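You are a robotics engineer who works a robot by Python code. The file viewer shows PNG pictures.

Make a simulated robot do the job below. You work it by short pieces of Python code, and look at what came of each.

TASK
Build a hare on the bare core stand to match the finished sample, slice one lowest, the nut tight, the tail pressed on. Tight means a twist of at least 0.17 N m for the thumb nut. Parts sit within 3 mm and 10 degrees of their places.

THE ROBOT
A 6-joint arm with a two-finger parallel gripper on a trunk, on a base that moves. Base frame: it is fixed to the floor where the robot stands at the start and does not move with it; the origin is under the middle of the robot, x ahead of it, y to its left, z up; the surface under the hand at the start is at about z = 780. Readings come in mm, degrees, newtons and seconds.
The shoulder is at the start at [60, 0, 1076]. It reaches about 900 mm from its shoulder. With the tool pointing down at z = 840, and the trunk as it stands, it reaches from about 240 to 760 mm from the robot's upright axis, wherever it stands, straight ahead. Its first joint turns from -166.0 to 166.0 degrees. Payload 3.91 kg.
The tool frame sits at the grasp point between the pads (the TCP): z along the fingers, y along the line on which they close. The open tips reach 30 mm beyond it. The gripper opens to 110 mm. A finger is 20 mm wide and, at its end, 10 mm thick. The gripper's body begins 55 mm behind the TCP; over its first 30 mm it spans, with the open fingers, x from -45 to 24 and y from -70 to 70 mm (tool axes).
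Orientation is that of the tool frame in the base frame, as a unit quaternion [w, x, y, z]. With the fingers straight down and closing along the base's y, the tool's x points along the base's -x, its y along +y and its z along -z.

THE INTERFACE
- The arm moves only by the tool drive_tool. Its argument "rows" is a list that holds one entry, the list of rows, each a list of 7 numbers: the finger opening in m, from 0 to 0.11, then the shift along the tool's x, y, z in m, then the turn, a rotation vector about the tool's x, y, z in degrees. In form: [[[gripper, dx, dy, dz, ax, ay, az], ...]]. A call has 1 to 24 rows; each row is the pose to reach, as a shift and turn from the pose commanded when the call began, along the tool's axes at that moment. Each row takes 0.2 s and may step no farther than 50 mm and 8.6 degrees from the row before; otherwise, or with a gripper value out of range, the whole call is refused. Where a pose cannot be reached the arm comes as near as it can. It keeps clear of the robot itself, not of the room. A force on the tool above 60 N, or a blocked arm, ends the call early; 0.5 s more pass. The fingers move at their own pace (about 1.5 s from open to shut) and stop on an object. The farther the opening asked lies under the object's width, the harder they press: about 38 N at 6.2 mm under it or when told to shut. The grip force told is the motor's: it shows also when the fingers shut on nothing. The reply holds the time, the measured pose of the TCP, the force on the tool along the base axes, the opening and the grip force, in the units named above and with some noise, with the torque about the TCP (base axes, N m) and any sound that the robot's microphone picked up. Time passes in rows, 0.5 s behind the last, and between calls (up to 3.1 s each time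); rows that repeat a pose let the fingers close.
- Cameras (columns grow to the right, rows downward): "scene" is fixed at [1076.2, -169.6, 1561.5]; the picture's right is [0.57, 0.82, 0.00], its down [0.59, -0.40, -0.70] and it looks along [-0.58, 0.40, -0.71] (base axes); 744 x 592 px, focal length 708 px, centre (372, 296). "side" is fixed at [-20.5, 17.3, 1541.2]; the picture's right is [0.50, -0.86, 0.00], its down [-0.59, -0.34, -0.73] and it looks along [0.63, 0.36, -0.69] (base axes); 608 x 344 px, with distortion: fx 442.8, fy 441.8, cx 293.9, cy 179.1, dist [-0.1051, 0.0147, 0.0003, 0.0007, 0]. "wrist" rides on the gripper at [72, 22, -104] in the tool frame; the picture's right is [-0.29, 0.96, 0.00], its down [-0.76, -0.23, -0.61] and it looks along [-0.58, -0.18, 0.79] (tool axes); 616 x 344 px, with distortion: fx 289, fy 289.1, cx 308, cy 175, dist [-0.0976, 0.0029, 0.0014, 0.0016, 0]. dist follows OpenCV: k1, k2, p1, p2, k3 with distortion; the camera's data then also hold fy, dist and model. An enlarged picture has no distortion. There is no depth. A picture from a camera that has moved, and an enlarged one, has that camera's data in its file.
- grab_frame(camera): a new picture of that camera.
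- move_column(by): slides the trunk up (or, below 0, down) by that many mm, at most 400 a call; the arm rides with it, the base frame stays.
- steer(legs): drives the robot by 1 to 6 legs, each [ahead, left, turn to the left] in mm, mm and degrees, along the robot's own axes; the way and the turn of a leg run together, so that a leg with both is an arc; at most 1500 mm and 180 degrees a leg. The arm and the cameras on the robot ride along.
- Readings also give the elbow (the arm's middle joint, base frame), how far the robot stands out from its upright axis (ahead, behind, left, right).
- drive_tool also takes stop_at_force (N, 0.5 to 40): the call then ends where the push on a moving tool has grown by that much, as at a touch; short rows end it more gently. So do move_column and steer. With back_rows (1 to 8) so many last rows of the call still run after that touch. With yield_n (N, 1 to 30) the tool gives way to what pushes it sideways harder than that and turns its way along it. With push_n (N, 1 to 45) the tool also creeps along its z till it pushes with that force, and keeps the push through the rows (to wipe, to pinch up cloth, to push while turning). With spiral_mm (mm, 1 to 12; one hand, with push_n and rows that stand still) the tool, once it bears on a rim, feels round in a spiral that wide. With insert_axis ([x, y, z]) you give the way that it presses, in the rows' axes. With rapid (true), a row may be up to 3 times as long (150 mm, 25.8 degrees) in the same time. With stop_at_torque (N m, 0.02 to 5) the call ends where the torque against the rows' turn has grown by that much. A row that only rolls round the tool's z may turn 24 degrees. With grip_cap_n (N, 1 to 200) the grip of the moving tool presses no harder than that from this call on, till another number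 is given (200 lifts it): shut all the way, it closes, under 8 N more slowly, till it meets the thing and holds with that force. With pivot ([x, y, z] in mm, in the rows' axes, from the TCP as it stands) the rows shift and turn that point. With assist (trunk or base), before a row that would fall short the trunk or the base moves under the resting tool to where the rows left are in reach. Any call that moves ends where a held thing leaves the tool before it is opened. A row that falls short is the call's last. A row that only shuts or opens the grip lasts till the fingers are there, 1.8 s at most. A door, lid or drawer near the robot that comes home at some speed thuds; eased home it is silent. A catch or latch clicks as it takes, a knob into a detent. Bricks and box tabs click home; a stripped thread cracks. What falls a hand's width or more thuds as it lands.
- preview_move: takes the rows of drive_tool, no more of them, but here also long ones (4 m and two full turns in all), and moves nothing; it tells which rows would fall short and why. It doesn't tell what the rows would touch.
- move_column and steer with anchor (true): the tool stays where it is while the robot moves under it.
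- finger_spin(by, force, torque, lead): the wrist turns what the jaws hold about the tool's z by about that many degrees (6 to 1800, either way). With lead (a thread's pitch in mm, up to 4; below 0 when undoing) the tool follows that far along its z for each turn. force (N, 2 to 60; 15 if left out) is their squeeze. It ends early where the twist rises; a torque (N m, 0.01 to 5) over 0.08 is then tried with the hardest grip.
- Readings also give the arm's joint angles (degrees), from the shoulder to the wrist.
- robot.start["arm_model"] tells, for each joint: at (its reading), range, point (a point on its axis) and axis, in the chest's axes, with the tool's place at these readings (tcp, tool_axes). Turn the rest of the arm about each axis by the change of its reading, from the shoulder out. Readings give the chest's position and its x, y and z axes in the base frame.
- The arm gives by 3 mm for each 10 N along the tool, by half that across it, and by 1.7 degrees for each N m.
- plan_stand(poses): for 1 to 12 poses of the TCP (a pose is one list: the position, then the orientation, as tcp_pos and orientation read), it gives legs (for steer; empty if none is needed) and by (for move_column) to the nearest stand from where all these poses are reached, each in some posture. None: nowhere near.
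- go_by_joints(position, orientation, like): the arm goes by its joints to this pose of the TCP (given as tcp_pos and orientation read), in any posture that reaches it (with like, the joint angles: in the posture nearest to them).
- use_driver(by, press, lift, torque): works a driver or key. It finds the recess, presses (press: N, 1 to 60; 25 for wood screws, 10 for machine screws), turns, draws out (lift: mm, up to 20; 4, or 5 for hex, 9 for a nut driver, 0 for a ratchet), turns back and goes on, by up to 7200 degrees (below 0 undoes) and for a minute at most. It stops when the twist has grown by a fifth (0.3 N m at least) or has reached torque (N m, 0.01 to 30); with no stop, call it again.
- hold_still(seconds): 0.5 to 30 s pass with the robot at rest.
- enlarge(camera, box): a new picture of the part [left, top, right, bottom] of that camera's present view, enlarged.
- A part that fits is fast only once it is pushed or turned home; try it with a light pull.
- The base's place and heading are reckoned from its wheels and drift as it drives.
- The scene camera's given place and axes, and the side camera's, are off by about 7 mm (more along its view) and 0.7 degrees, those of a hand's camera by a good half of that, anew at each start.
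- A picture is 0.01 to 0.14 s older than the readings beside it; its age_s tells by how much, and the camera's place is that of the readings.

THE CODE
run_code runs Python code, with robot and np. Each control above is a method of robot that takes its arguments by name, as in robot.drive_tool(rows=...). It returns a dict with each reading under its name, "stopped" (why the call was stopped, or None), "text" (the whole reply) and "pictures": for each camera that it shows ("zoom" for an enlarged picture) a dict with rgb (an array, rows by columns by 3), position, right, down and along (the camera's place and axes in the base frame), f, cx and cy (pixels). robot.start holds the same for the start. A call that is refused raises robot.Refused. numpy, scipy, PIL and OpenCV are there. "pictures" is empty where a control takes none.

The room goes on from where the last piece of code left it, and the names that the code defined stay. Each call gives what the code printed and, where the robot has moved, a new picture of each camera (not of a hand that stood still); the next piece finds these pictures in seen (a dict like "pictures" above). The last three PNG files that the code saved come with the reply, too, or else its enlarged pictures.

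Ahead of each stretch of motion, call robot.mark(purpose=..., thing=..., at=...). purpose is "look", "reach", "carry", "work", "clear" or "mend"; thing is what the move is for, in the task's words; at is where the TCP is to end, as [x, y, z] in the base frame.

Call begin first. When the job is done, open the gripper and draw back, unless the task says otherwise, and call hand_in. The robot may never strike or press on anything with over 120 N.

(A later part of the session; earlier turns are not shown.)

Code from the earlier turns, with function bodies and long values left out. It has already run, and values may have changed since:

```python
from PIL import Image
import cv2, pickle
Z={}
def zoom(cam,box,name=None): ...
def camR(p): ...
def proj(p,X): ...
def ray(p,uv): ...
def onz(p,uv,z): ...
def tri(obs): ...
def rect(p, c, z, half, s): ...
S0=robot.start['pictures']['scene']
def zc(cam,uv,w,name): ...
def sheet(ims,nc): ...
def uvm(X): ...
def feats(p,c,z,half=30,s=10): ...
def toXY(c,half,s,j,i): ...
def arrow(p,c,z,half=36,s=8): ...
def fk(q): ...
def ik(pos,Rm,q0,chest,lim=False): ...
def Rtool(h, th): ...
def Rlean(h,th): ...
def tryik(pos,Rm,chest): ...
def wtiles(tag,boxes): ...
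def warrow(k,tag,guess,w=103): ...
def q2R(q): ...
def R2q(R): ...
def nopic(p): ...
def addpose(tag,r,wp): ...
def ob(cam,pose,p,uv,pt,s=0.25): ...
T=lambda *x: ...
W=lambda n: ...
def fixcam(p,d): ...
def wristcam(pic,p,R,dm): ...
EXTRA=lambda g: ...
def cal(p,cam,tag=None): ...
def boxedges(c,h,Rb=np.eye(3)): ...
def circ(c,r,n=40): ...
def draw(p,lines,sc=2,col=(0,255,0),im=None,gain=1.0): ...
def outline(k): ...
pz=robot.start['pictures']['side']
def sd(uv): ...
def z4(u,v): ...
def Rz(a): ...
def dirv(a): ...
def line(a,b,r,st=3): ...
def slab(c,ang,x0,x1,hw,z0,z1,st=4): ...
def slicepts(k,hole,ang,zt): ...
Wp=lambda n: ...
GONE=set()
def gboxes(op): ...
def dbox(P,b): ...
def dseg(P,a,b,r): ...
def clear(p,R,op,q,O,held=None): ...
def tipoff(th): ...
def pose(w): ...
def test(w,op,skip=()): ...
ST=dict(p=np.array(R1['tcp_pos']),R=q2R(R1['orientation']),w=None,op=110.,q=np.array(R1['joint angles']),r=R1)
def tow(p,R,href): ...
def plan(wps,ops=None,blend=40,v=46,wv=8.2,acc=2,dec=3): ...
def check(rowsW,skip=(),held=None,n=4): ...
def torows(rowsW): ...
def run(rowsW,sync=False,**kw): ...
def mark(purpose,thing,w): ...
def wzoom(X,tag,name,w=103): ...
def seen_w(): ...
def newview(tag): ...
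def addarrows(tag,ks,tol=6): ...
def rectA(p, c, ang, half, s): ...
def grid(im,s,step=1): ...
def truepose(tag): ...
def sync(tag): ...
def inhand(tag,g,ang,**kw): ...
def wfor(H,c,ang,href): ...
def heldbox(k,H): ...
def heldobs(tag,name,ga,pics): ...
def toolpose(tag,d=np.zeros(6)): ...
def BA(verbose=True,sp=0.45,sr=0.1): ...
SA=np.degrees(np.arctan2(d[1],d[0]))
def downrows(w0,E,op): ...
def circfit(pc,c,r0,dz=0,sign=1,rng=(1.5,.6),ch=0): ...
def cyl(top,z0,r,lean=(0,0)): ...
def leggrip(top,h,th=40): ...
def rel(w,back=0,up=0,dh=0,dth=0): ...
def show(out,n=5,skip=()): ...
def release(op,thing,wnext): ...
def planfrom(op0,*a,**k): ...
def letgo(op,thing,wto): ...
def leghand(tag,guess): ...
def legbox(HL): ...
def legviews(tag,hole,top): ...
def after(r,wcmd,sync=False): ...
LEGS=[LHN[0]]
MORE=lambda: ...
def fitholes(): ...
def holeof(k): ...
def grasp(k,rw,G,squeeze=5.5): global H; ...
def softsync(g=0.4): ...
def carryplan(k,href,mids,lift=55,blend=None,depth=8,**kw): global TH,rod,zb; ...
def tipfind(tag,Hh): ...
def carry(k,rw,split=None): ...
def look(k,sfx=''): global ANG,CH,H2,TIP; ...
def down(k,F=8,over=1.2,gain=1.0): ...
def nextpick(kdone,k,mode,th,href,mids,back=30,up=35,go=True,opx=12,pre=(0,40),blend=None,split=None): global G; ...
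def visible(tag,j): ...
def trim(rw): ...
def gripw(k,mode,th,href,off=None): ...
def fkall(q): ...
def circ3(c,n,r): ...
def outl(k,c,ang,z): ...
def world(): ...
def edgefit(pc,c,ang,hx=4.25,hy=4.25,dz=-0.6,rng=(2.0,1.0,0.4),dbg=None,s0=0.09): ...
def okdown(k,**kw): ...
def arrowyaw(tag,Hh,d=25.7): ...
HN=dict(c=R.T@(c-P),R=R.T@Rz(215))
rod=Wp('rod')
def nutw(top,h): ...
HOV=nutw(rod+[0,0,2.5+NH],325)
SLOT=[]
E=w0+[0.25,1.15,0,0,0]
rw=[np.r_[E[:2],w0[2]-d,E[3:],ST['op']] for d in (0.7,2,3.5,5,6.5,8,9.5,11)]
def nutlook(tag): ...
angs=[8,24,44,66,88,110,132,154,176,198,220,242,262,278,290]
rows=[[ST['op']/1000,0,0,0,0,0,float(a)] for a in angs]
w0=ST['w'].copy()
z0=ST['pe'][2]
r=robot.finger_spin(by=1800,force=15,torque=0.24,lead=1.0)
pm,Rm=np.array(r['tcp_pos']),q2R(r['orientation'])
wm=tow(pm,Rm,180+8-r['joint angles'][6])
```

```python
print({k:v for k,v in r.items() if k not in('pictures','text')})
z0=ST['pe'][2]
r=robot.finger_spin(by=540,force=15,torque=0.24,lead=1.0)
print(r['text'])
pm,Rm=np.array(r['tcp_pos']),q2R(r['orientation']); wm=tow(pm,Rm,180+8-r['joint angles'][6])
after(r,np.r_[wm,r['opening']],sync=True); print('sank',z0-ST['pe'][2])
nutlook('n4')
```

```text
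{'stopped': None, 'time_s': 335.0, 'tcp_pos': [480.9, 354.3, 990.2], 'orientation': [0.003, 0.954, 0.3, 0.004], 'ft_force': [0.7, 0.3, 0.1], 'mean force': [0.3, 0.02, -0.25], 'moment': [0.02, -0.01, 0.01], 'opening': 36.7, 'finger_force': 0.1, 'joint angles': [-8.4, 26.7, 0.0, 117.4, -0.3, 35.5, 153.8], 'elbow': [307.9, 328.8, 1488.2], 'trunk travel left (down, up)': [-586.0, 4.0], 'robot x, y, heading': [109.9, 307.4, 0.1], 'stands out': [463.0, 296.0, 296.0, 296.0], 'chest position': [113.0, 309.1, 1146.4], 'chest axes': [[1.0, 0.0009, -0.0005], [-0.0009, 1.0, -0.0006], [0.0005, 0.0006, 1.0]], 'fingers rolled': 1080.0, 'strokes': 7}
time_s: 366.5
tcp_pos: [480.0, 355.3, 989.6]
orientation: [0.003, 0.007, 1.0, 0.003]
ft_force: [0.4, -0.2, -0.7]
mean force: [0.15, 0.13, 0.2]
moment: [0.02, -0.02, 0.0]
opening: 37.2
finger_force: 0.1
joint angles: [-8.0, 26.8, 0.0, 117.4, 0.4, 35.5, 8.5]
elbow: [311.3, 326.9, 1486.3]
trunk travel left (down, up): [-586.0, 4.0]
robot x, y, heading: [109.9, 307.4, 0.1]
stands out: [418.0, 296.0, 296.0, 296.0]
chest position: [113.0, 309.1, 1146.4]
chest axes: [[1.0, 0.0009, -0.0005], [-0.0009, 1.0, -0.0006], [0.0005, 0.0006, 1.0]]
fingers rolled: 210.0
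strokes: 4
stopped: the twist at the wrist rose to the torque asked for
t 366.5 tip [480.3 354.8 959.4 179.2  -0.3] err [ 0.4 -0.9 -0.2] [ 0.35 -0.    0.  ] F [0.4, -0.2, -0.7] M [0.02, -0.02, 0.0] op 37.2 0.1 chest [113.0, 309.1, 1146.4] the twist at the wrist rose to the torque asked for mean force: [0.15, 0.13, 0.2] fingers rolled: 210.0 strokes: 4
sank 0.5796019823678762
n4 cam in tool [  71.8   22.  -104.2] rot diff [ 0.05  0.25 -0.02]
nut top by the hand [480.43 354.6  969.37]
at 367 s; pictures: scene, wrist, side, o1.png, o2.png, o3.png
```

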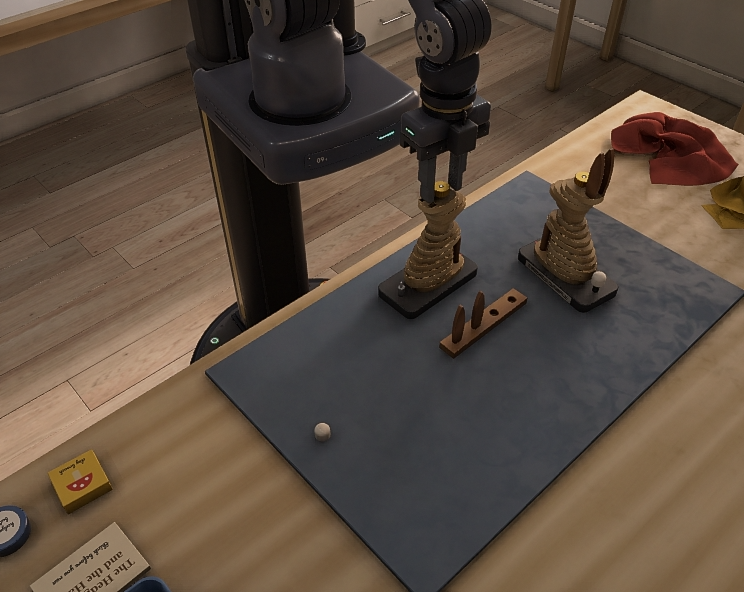

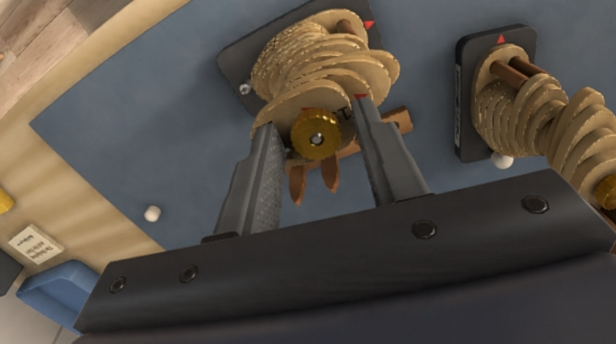

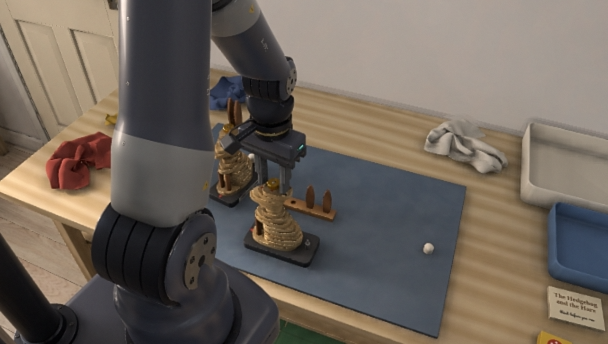

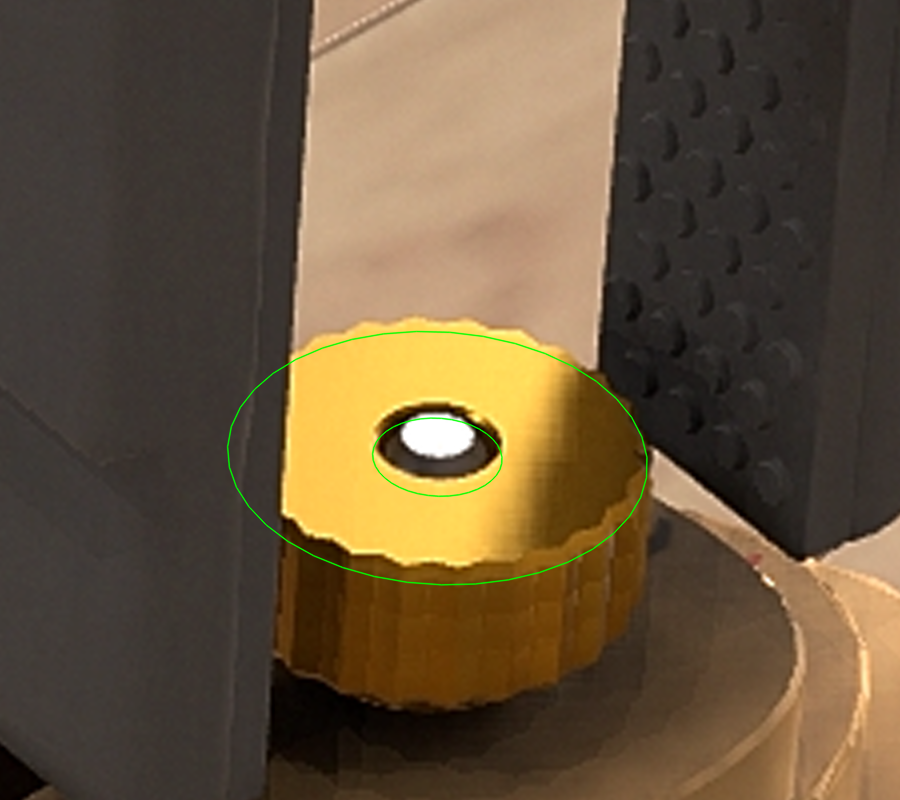

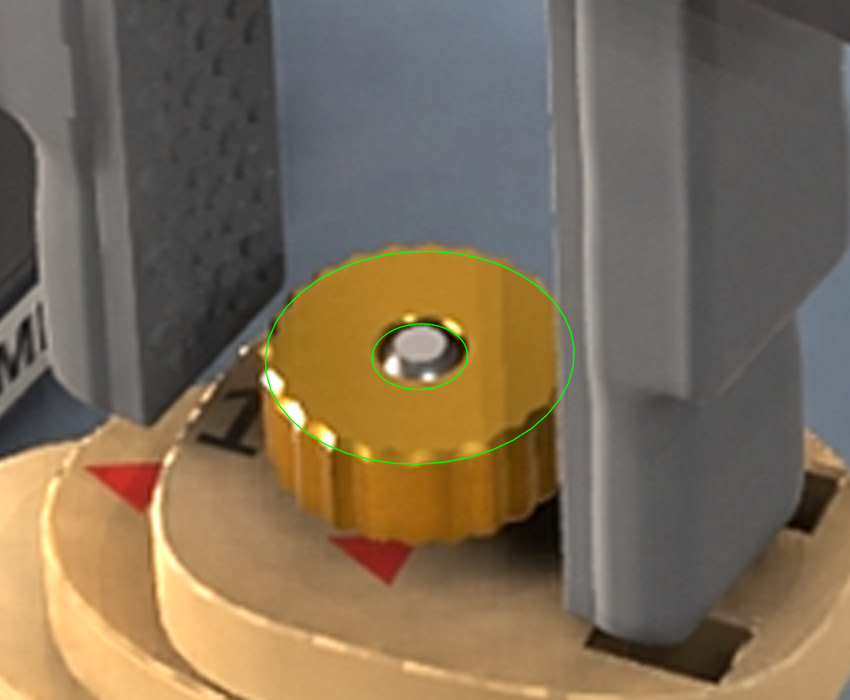

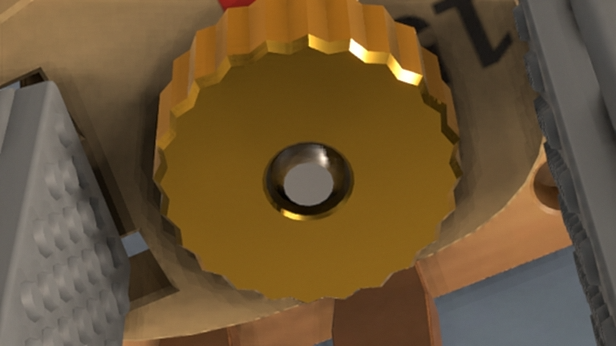

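```python
def rectV(p,c,ang,hw,z0,z1,s):
    # vertical plane through c along heading ang; picture right = heading
    a,b=np.meshgrid(np.arange(-hw,hw,1/s),np.arange(z1,z0,-1/s)); X=np.array([c[0],c[1],0])+a[...,None]*dirv(ang)+b[...,None]*np.array([0,0,1.])
    uv=proj(p,X).astype(np.float32); return cv2.remap(np.ascontiguousarray(p['rgb']),uv[...,0],uv[...,1],cv2.INTER_CUBIC)
def gridV(im,hw,z0,z1,s,gain=1.7):
    im=np.clip(im*gain,0,255).astype(np.uint8)
    for z in range(int(np.ceil(z0/5)*5),int(z1),5):
        for a in range(-10,11,5): cv2.circle(im,(int((a+hw)*s),int((z1-z)*s)),1 if (z%10 or a) else 2,(0,255,0),-1)
        if z%10==0: cv2.putText(im,str(z),(0,int((z1-z)*s)+4),0,0.4,(0,255,0),1)
    return im
zc('scene',proj(cal(S0,'scene'),[602,318,835]),124,'ears_sc'); zc('side',proj(cal(pz,'side'),[602,318,835]),101,'ears_sd')
ims=[]; n_=dirv(8)
for e in ('earA','earB'):
    for nm,cam,tag,sg in (('ears_sd','side',None,-1),('ears_sc','scene',None,1)):
        ims.append(gridV(rectV(cal(Z[nm],cam,tag),Wp(e)+3*sg*n_,98,16,792,878,11),16,792,878,11))
ims.append(gridV(rectV(cal(Z['s1'],'scene'),np.array([603.8,518.5,0])+3*dirv(268.5),178.5,16,792+156.5,878+156.5,11),16,792+156.5,878+156.5,11))
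Image.fromarray(np.concatenate([m[:946] for m in ims],1)).save('o1.png'); print(Wp('earA'),Wp('earB'))
```

```text
[599.48089958 338.32926912 872.32161024] [604.8868408  298.66571444 872.49329292]
at 367 s; pictures: o1.png
```

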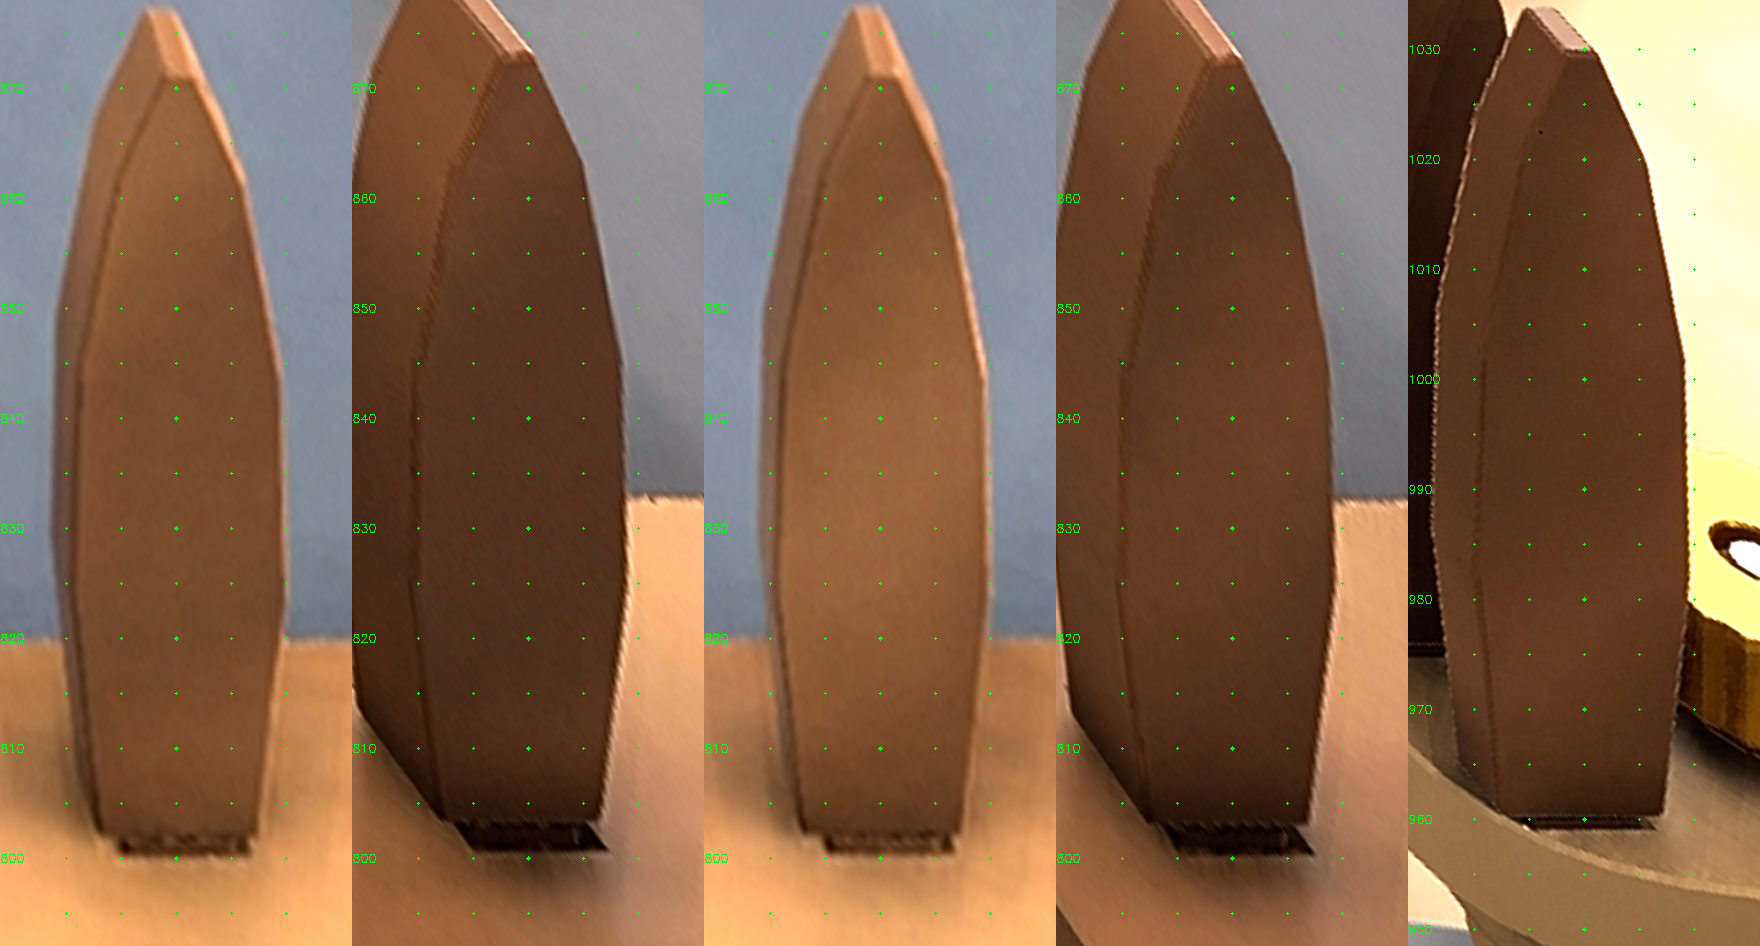

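```python
EAR={e:np.r_[(Wp(e)-0.75*dirv(8))[:2],872.1] for e in('earA','earB')}
def earpts(c,ztop,ang=98):
    pts=[]
    for dz,hw in ((0,1.5),(5,3.6),(10,5.7),(19,7.5),(28,9.2),(38,9.4),(48,9.6),(58,8.6),(69,7.3)):
        for v in(-hw,0,hw):
            for u in(-3,3): pts.append([v,u,-dz])
    P=np.array(pts)@Rz(ang).T+[c[0],c[1],ztop]; return np.c_[P,np.zeros(len(P))]
PLACED=[]
def MORE():
    O={f'leg{i}':line(h,h+[0,0,45],6) for i,h in enumerate(LEGS)}
    O['mynut']=np.c_[circ([*rod[:2],970.3],12,24),np.zeros(24)]
    for e in('earA','earB'):
        if e not in GONE: O[e]=earpts(EAR[e],872.1)
    for i,c in enumerate(PLACED): O[f'myear{i}']=earpts(c,1026)
    return O
GE=np.array([*EAR['earA'][:2],824,188,0]); w0=ST['w'].copy(); c1=rel(w0,0,32)
sv=dict(ST); check(plan([c1]),n=4); ST.update(w=c1)
WE=[[570,342,975,186,0],rel(GE,0,75),GE]
rw=plan(WE,[28]*3,blend=[50,20],acc=1,dec=3.5,v=40); check(rw,n=6); ST.update(sv)
```

```text
3 rows; q end [ -9.  22.   0. 116.  -0.  42.   9.] max dq/row 3.0 min|J6| 36.0 mynut/f2:5.9 s15/f2:7.3 rod/f2:14.2 s14/f2:17.3
8 rows; q end [-4. 58.  0. 93. -0. 29. -4.] max dq/row 7.0 min|J6| 29.0 s15/cam:3.1 earB/f2b:3.5 earA/f1:4.4 mynut/cam:4.9 s14/cam:10.7 rod/cam:14.3
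at 367 s; pictures: none, as the robot has not moved
```

```python
def eargrip(c,th=20): return np.r_[c[:2]-9.4*dirv(188)[:2],826-3.4,188,th]
GE=eargrip(EAR['earA'])
sv=dict(ST); ST.update(w=c1)
WE=[[585,342,975,186,18],rel(GE,0,78),rel(GE,0,40),GE]
rw=plan(WE,[26]*4,blend=[50,15,10],acc=1,dec=4,v=32); check(rw,n=6); ST.update(sv)
test(np.r_[SLOT[0][:2]-9.4*dirv(188)[:2],822.6+153.5,188,20],26)
```

```text
11 rows; q end [-5. 65.  0. 75. -1. 59. -2.] max dq/row 9.0 min|J6| 44.0 earA/f2:3.5 earB/f2b:4.8 mynut/f1:19.4 rack/f2:20.5 rod/f1:23.8 s15/f2:30.1
[485. 330. 976. 188.  20.] [ -5.  34.   0. 103.  -1.  63.  -3.] rod/f1:4.9 mynut/f1:5.8 s15/f1:19.0 s14/f1:28.9 s13/f1:38.9
at 367 s; pictures: none, as the robot has not moved
```

```python
mark('clear','thumb nut',c1); r=run(plan([c1],acc=1,dec=1)); softsync()
rw=plan(WE,[26]*4,blend=[50,15,10],acc=1,dec=4,v=32)
mark('reach','first ear',GE); r=run(np.r_[rw,[[*GE,13.5]]])
newview('ge1'); wzoom(EAR['earA']-[0,0,10],'ge1','ge1_t',w=130)
zc('scene',proj(cal(S0,'scene'),[481,354,950]),124,'hd_sc'); zc('side',proj(cal(pz,'side'),[481,345,950]),101,'hd_sd')
```

```text
t 367.9 tip [480.6 354.8 990.5 179.2  -0.3] err [ 0.3 -0.1 -0.9] [ 0.23 -0.   -0.  ] F [0.2, 0.6, 0.8] M [0.0, -0.05, -0.03] op 37.2 0.0 chest [112.9, 309.1, 1146.4] 
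t 371.0 tip [608.9 338.9 821.9 187.8  20.1] err [ 0.9 -0.7 -0.7] [ 0.08  0.1  -0.21] F [0.4, 0.0, 2.2] M [-0.04, 0.0, -0.03] op 18.7 29.9 chest [114.5, 309.3, 1147.0] 
ge1 cam in tool [  73.1   23.8 -103.4] rot diff [0.03 0.04 0.1 ]
at 371 s; pictures: scene, wrist, side, 434_zoom.png, 435_zoom.png, 436_zoom.png
```

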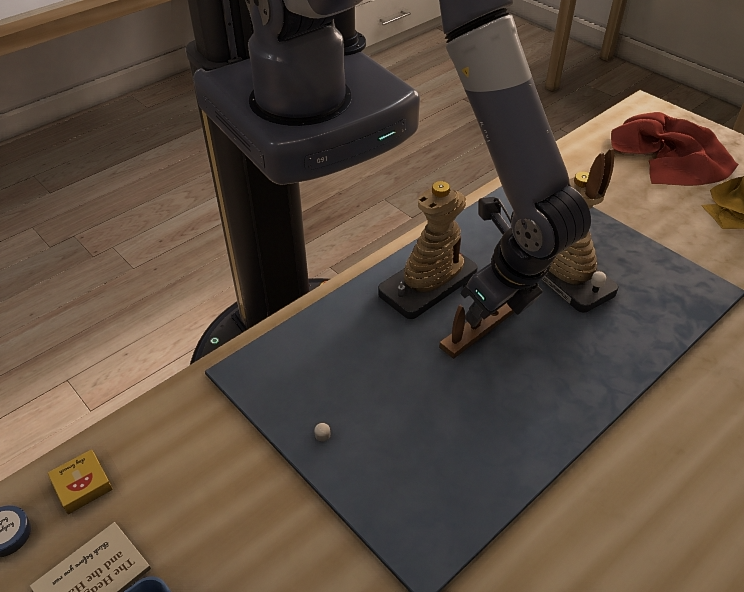

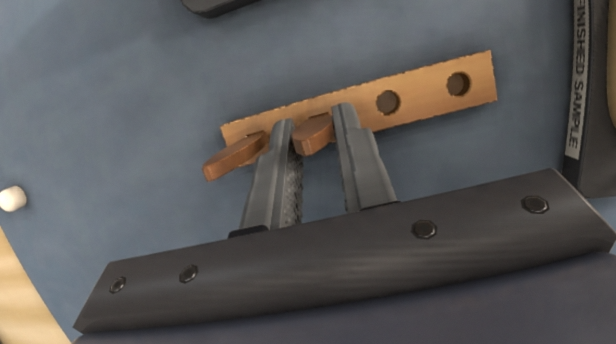

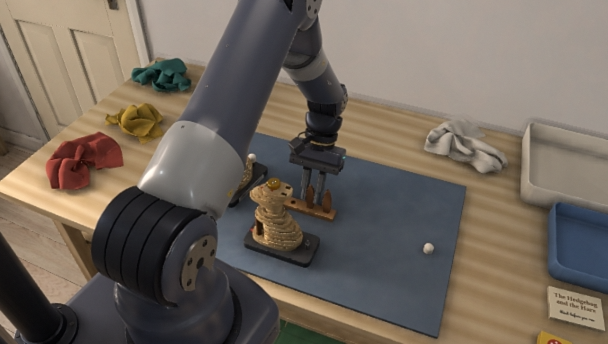

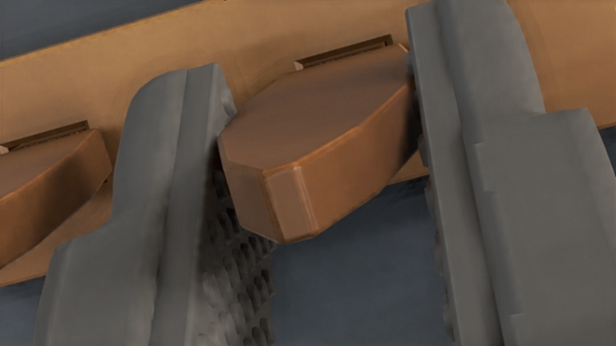

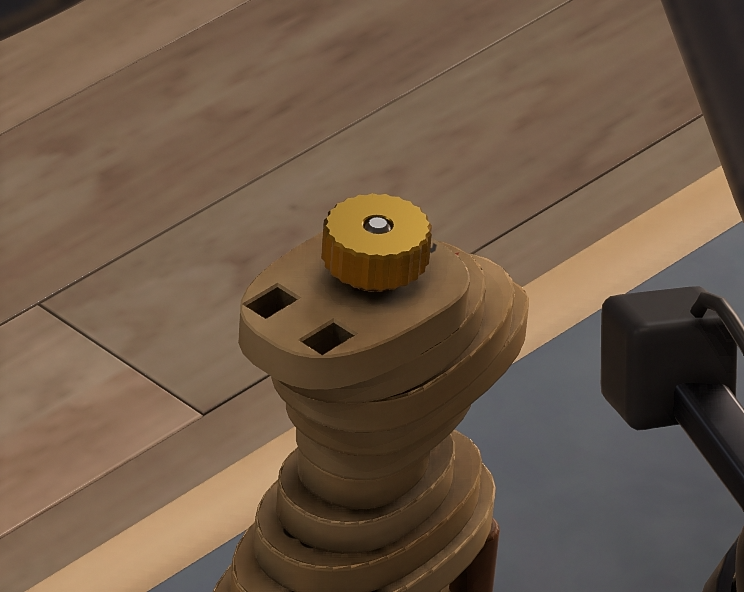

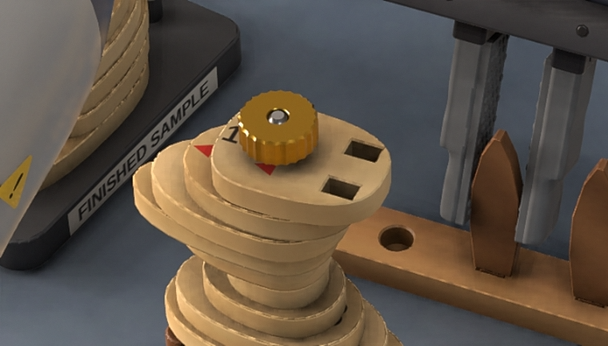

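```python
def fitslots(names):
    out=[]
    for i in (0,1):
        fs=[edgefit(cal(Z[n],cam),SLOT[i],SA,hx=5.25,hy=3.25,s0=0.02,rng=(1.5,.7,.35)) for n,cam in names]
        X,e=tri([(cal(Z[n],cam),proj(cal(Z[n],cam),f[0])) for (n,cam),f in zip(names,fs)]); print(i,[(f[0].round(2),round(f[1],1),f[4]) for f in fs],X.round(2),np.round(e,2)); out.append(X)
    d=out[0]-out[1]; a=np.degrees(np.arctan2(d[1],d[0]))-90; print('slot angle',a); return out,a
SLOT,SLA=fitslots((('hd_sc','scene'),('hd_sd','side')))
EO=[(0,1.5),(10.3,5.7),(28,9.25),(48,9.65),(69.3,7.3)]
def earwire(top,Re):
    L=[]
    for u in(-3,3):
        pts=[[hw,u,-dz] for dz,hw in EO]+[[5,u,-69.3],[5,u,-78.8],[-5,u,-78.8],[-5,u,-69.3]]+[[-hw,u,-dz] for dz,hw in EO[::-1]]+[[1.5,u,0]]
        L.append(np.array(pts)@Re.T+top)
    for sg in(-1,1):
        for dz,hw in (EO[0],EO[-1],(78.8,5)): L.append(np.array([[sg*hw,-3,-dz],[sg*hw,3,-dz]])@Re.T+top)
    return L
pc=cal(Z['ge1_t'],'wrist','ge1'); t=onz(pc,(290,203),872.1); print(t,EAR['earA'])
L=earwire(t,Rz(98))
Image.fromarray(draw(pc,L,sc=2,gain=1.4)).save('o1.png'); Image.fromarray(draw(cal(Z['hd_sd'],'side'),L,sc=4,gain=1.4)[400:1250,1650:2400]).save('o2.png')
```

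```text
0 [(array([474.97, 328.84, 955.9 ]), np.float64(98.1), 60), (array([476.05, 328.56, 955.9 ]), np.float64(98.0), 60)] [475.58 328.3  956.49] [0.04 0.04]
1 [(array([492.81, 331.41, 955.9 ]), np.float64(98.5), 60), (array([493.87, 331.11, 955.9 ]), np.float64(98.7), 55)] [493.4  330.87 956.48] [0.06 0.06]
slot angle -261.80081933400163
[598.8046518  337.75775599 872.1       ] [598.73819853 338.2248893  872.1       ]
at 371 s; pictures: o1.png, o2.png
```

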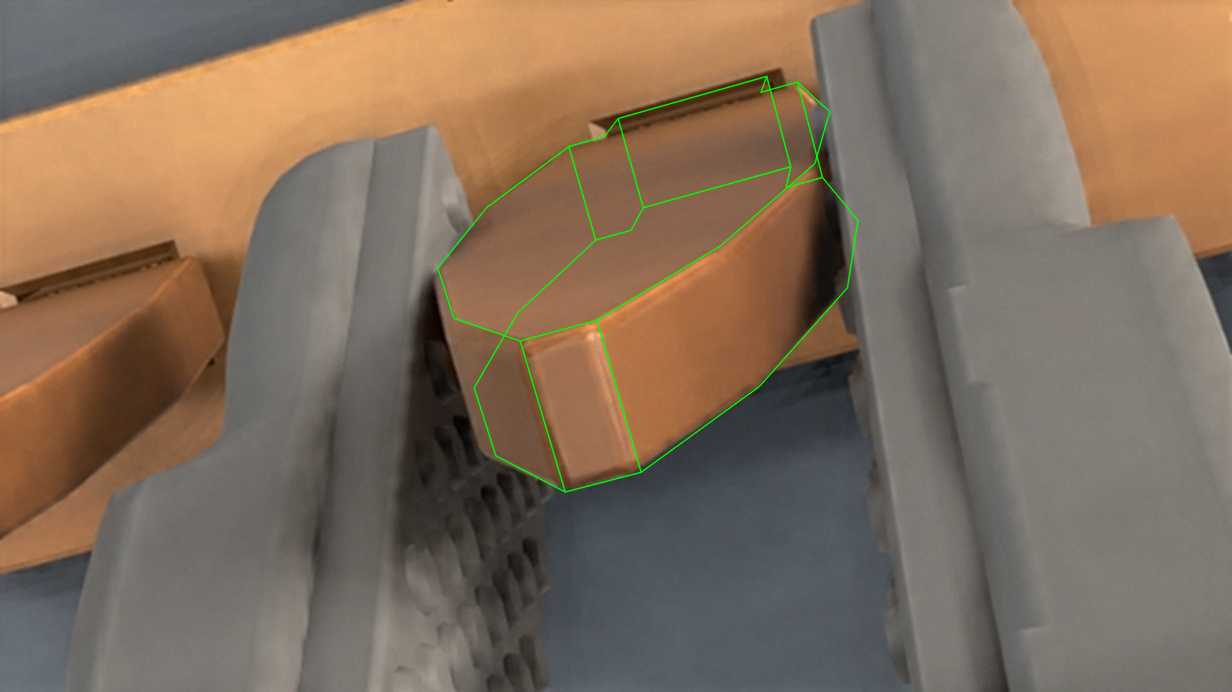

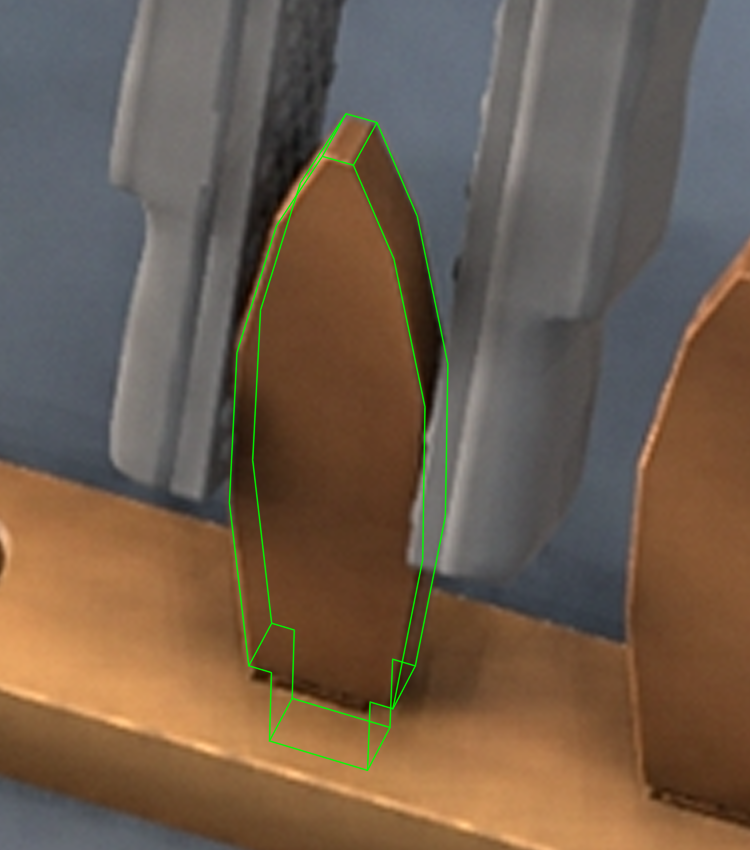

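```python
SLA=98.2; GONE.add('earA'); P,R=truepose('ge1'); HE=dict(c=R.T@(t-P),R=R.T@Rz(98)); print(HE['c']); softsync()
def earcarry(i,thing):
    global HOV
    HOV=wfor(HE,SLOT[i]+[0,0,69.3+10+3],SLA,188); w0=ST['w'].copy()
    wps=[rel(w0,0,60),[w0[0]-25,w0[1],HOV[2]+30,188,20],rel(HOV,0,32),rel(HOV,0,16)]
    rw=plan(wps,blend=[20,70,18],dec=2.5,v=42); rw=np.r_[rw,[np.r_[rel(HOV,0,u),ST['op']] for u in (8,2.5,0)]]
    check(rw,held=(HE['c']+HE['R']@[0,0,-40],np.array([9.6,3,40]),HE['R']),n=6,skip=(('held','rack'),('held','mat')))
    return rw
def earlook(tag,i):
    newview(tag); P,R=truepose(tag); top=P+R@HE['c']; Re=R@HE['R']; bot=top+Re@[0,0,-79]; print('tenon',bot.round(2),'slot',SLOT[i].round(2),'diff',(bot-SLOT[i]).round(2))
    a=zc('scene',proj(cal(S0,'scene'),SLOT[i]+[0,0,15]),124,tag+'_sc'); b=zc('side',proj(cal(pz,'side'),SLOT[i]+[0,0,15]),101,tag+'_sd'); c=wzoom(SLOT[i],tag,tag+'_w')
    L=earwire(top,Re); sl=[np.array([[5.85,3.85,0],[5.85,-3.85,0],[-5.85,-3.85,0],[-5.85,3.85,0],[5.85,3.85,0]])@Rz(SLA).T+s for s in SLOT]
    def crop(p,sc,gain,hw):
        im=draw(p,L,sc=sc,gain=gain); im=draw(p,sl,sc=sc,im=im,col=(0,255,255)); u,v=(proj(p,SLOT[i]+[0,0,8])*sc).astype(int); return im[max(0,v-hw):v+hw,max(0,u-hw):u+hw]
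    Image.fromarray(crop(cal(a,'scene'),5,1.9,420)).save('o1.png'); Image.fromarray(crop(cal(b,'side'),6,1.4,380)).save('o2.png'); Image.fromarray(crop(cal(c,'wrist',tag),2,1.5,500)).save('o3.png')
rw=earcarry(0,'first ear')
```

```text
[ 16.67238397   0.10316649 -14.03368766]
12 rows; q end [ -5.  32.   0. 103.  -1.  65.  -3.] max dq/row 8.0 min|J6| 60.0 s15/held:1.6 mynut/held:4.7 rod/held:10.9 s14/held:11.6 earB/f2b:12.3 s13/held:21.6
at 371 s; pictures: none, as the robot has not moved
```

```python
mark('carry','first ear',HOV-[0,0,13,0,0]); r=run(rw); earlook('he1',0)
```

```text
t 373.7 tip [484.9 329.7 987.6 187.8  20.2] err [-0.4  0.1 -0.6] [-0.02  0.1  -0.14] F [0.0, 0.3, 0.5] M [-0.01, 0.04, 0.0] op 18.7 29.4 chest [114.0, 309.2, 1146.9] 
he1 cam in tool [  73.8   22.  -104.9] rot diff [-0.08  0.1  -0.01]
tenon [474.86 328.42 959.12] slot [475.58 328.3  956.49] diff [-0.72  0.12  2.63]
at 374 s; pictures: scene, wrist, side, o1.png, o2.png, o3.png
```

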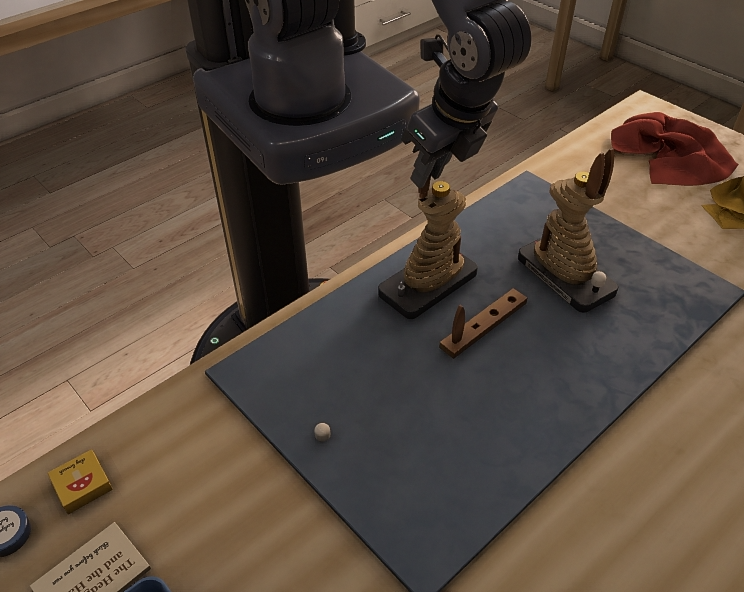

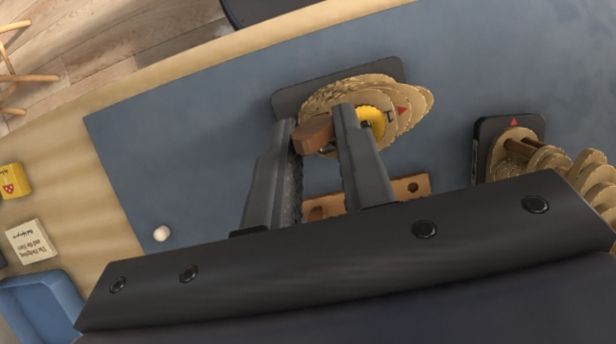

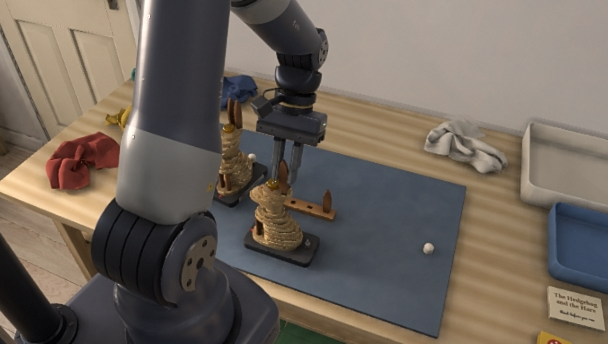

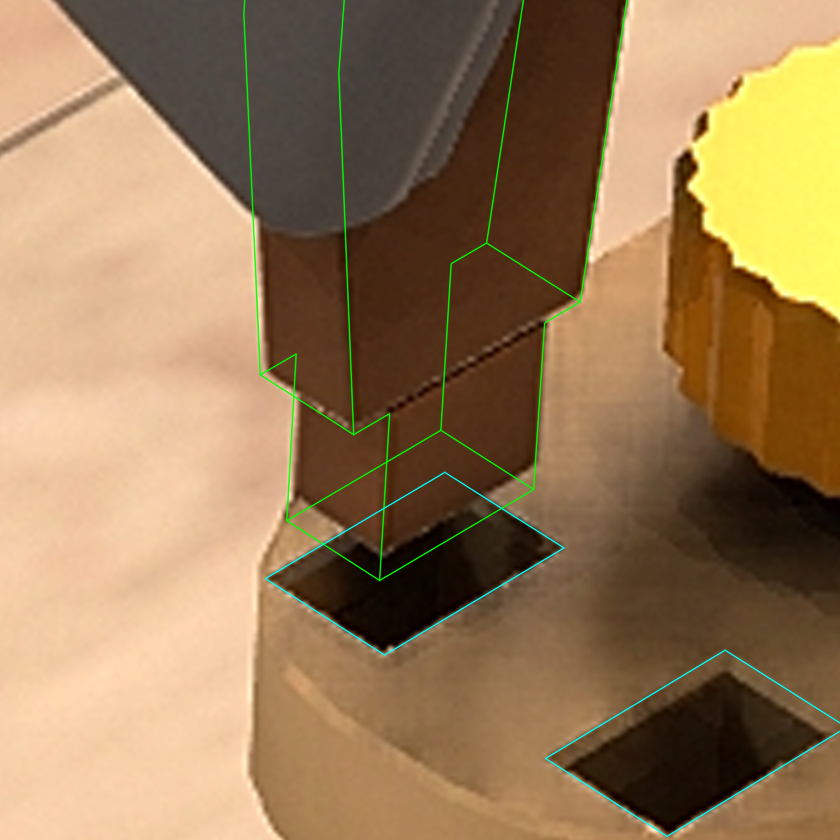

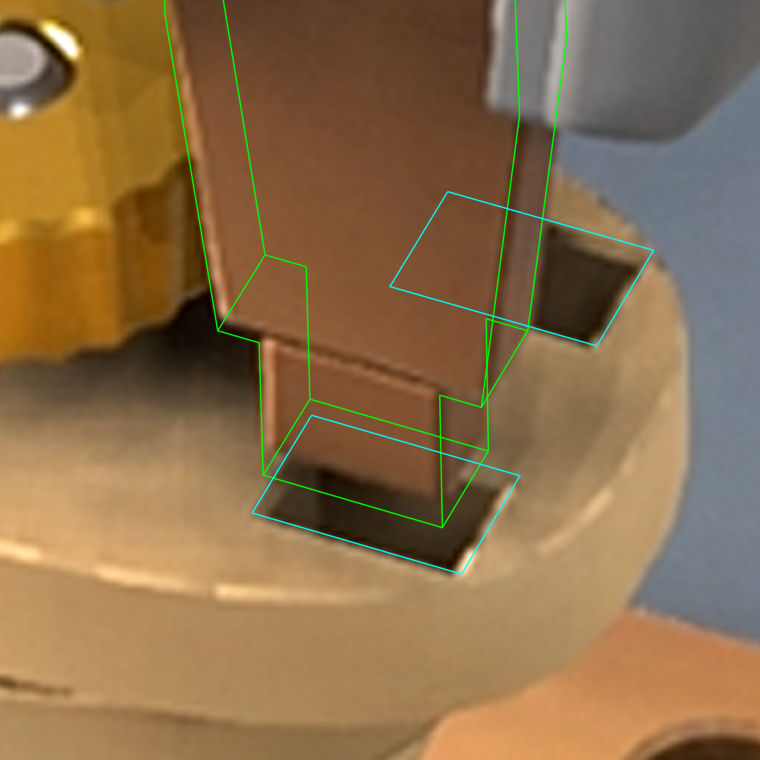

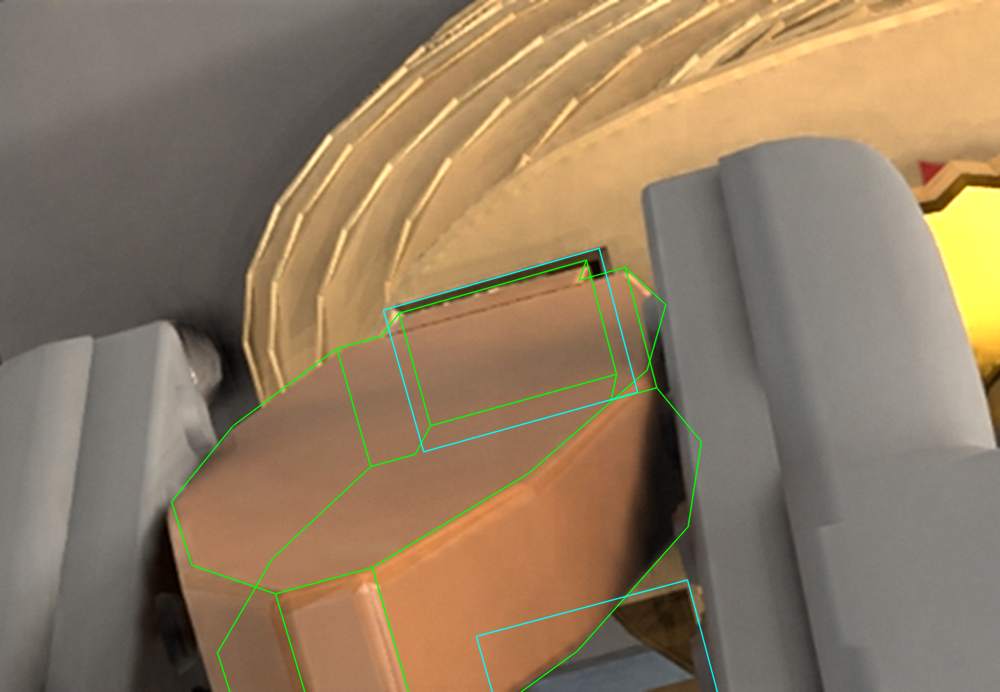

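```python
w0=ST['w'].copy(); E=w0+[0.55,-0.15,0,0,0]
rw=[np.r_[E[:2],w0[2]-d,E[3:],ST['op']] for d in (1.2,3,4.5,6,8,10,11.8,13,14)]
r=run(rw,stop_at_force=7); earlook('ie1',0)
```

```text
t 376.3 tip [485.6 329.2 975.2 187.8  20.2] err [-0.3 -0.2  0.9] [ 0.09  0.1  -0.16] F [-0.3, 0.3, 1.9] M [0.05, 0.02, -0.03] op 18.7 29.6 chest [113.8, 309.9, 1145.5] stopped in row 9: the force on the tool changed by as much as was aske
ie1 cam in tool [  71.9   23.2 -106.6] rot diff [0.04 0.1  0.01]
tenon [475.86 328.12 946.74] slot [475.58 328.3  956.49] diff [ 0.28 -0.18 -9.74]
at 376 s; pictures: scene, wrist, side, o1.png, o2.png, o3.png
```

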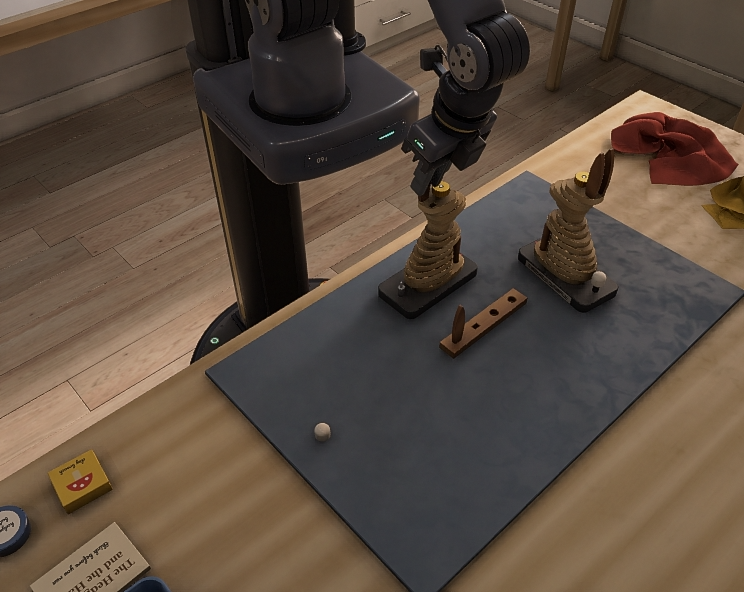

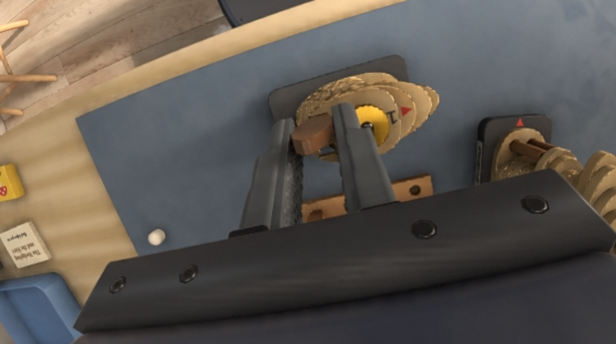

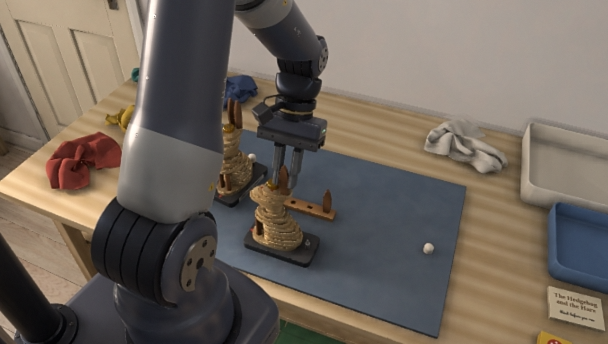

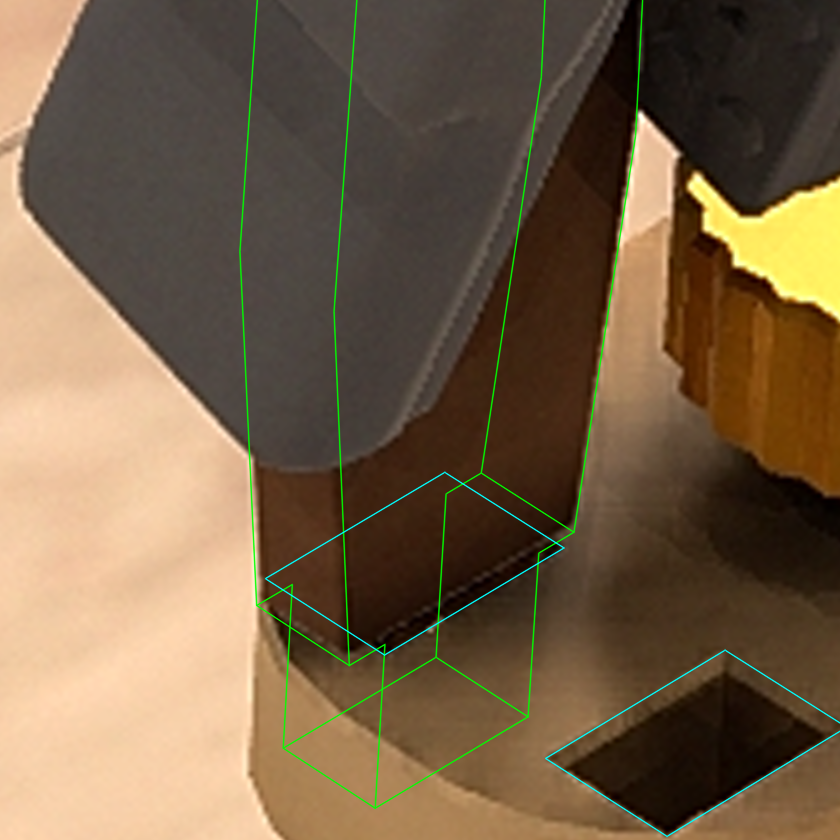

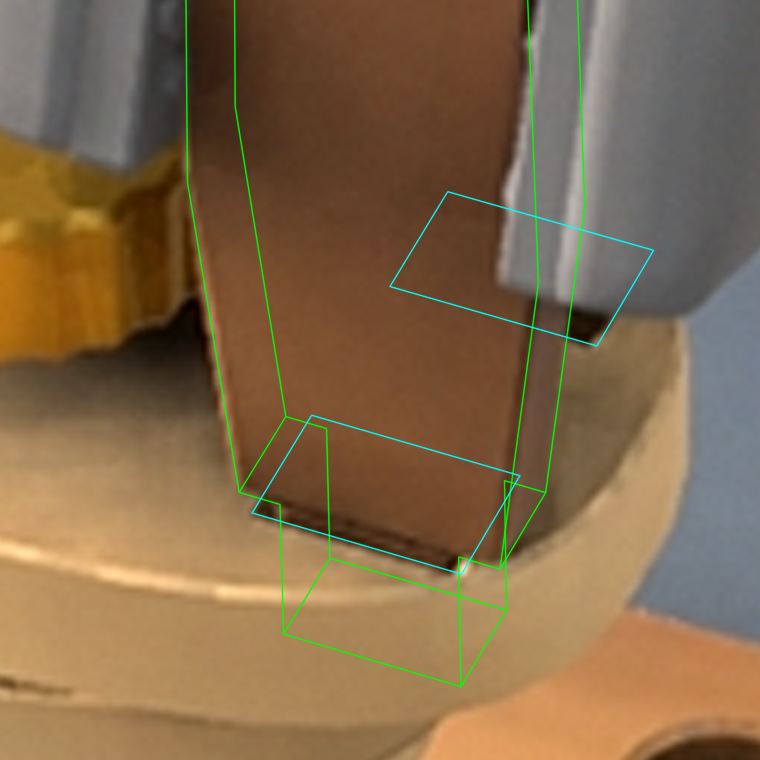

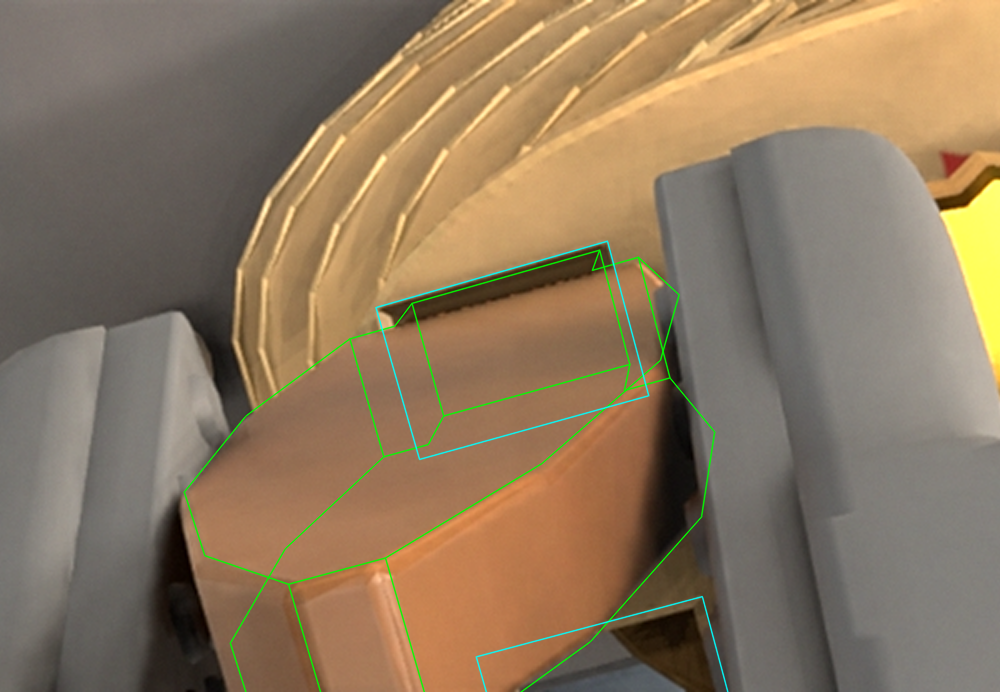

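```python
PLACED.append(SLOT[0]); w0=ST['w'].copy(); c1=rel(w0,32,8)
GE=eargrip(EAR['earB'])
sv=dict(ST); ST['op']=27; check(plan([c1]),n=4); ST.update(w=c1)
WE=[[600,303,960,188,20],rel(GE,0,65),GE]
rw=plan(WE,[29]*3,blend=[50,15],acc=1,dec=4,v=36); check(rw,n=6); ST.update(sv)
letgo(27,'first ear',c1); softsync()
rw=plan(WE,[29]*3,blend=[50,15],acc=1,dec=4,v=36)
mark('reach','second ear',GE); r=run(np.r_[rw,[[*GE,13.5]]])
newview('ge2'); wzoom(EAR['earB']-[0,0,10],'ge2','ge2_t',w=130)
zc('scene',proj(cal(S0,'scene'),[481,340,985]),124,'hd2_sc'); zc('side',proj(cal(pz,'side'),[481,320,970]),101,'hd2_sd')
```

```text
3 rows; q end [-5. 36.  0. 96. -1. 67. -2.] max dq/row 3.0 min|J6| 64.0 myear0/f1:3.7 mynut/f1:6.2 rod/f1:7.0 s15/f2:19.5
9 rows; q end [-0. 66.  0. 74. -3. 60. -6.] max dq/row 6.0 min|J6| 60.0 earB/f2:5.0 rack/f2:20.5 mynut/f1:21.4 rod/f1:28.3 myear0/f1:29.5 s15/f1:29.8
t 377.3 tip [517.4 333.8 983.3 187.8  20.1] err [-0.   0.3  0.2] [-0.11 -0.11  0.04] F [-0.6, 0.2, 0.3] M [-0.01, 0.0, 0.01] op 26.0 0.0 chest [113.9, 309.8, 1145.5] 
t 380.7 tip [614.8 299.8 823.4 188.1  20.1] err [ 1.4 -0.   0.8] [-0.1   0.09  0.05] F [0.3, 2.5, -0.1] M [0.06, -0.03, -0.03] op 18.6 30.2 chest [113.9, 310.2, 1145.6] 
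ge2 cam in tool [  73.7   23.8 -104.4] rot diff [-0.09  0.    0.  ]
at 381 s; pictures: scene, wrist, side, 453_zoom.png, 454_zoom.png, 455_zoom.png
```

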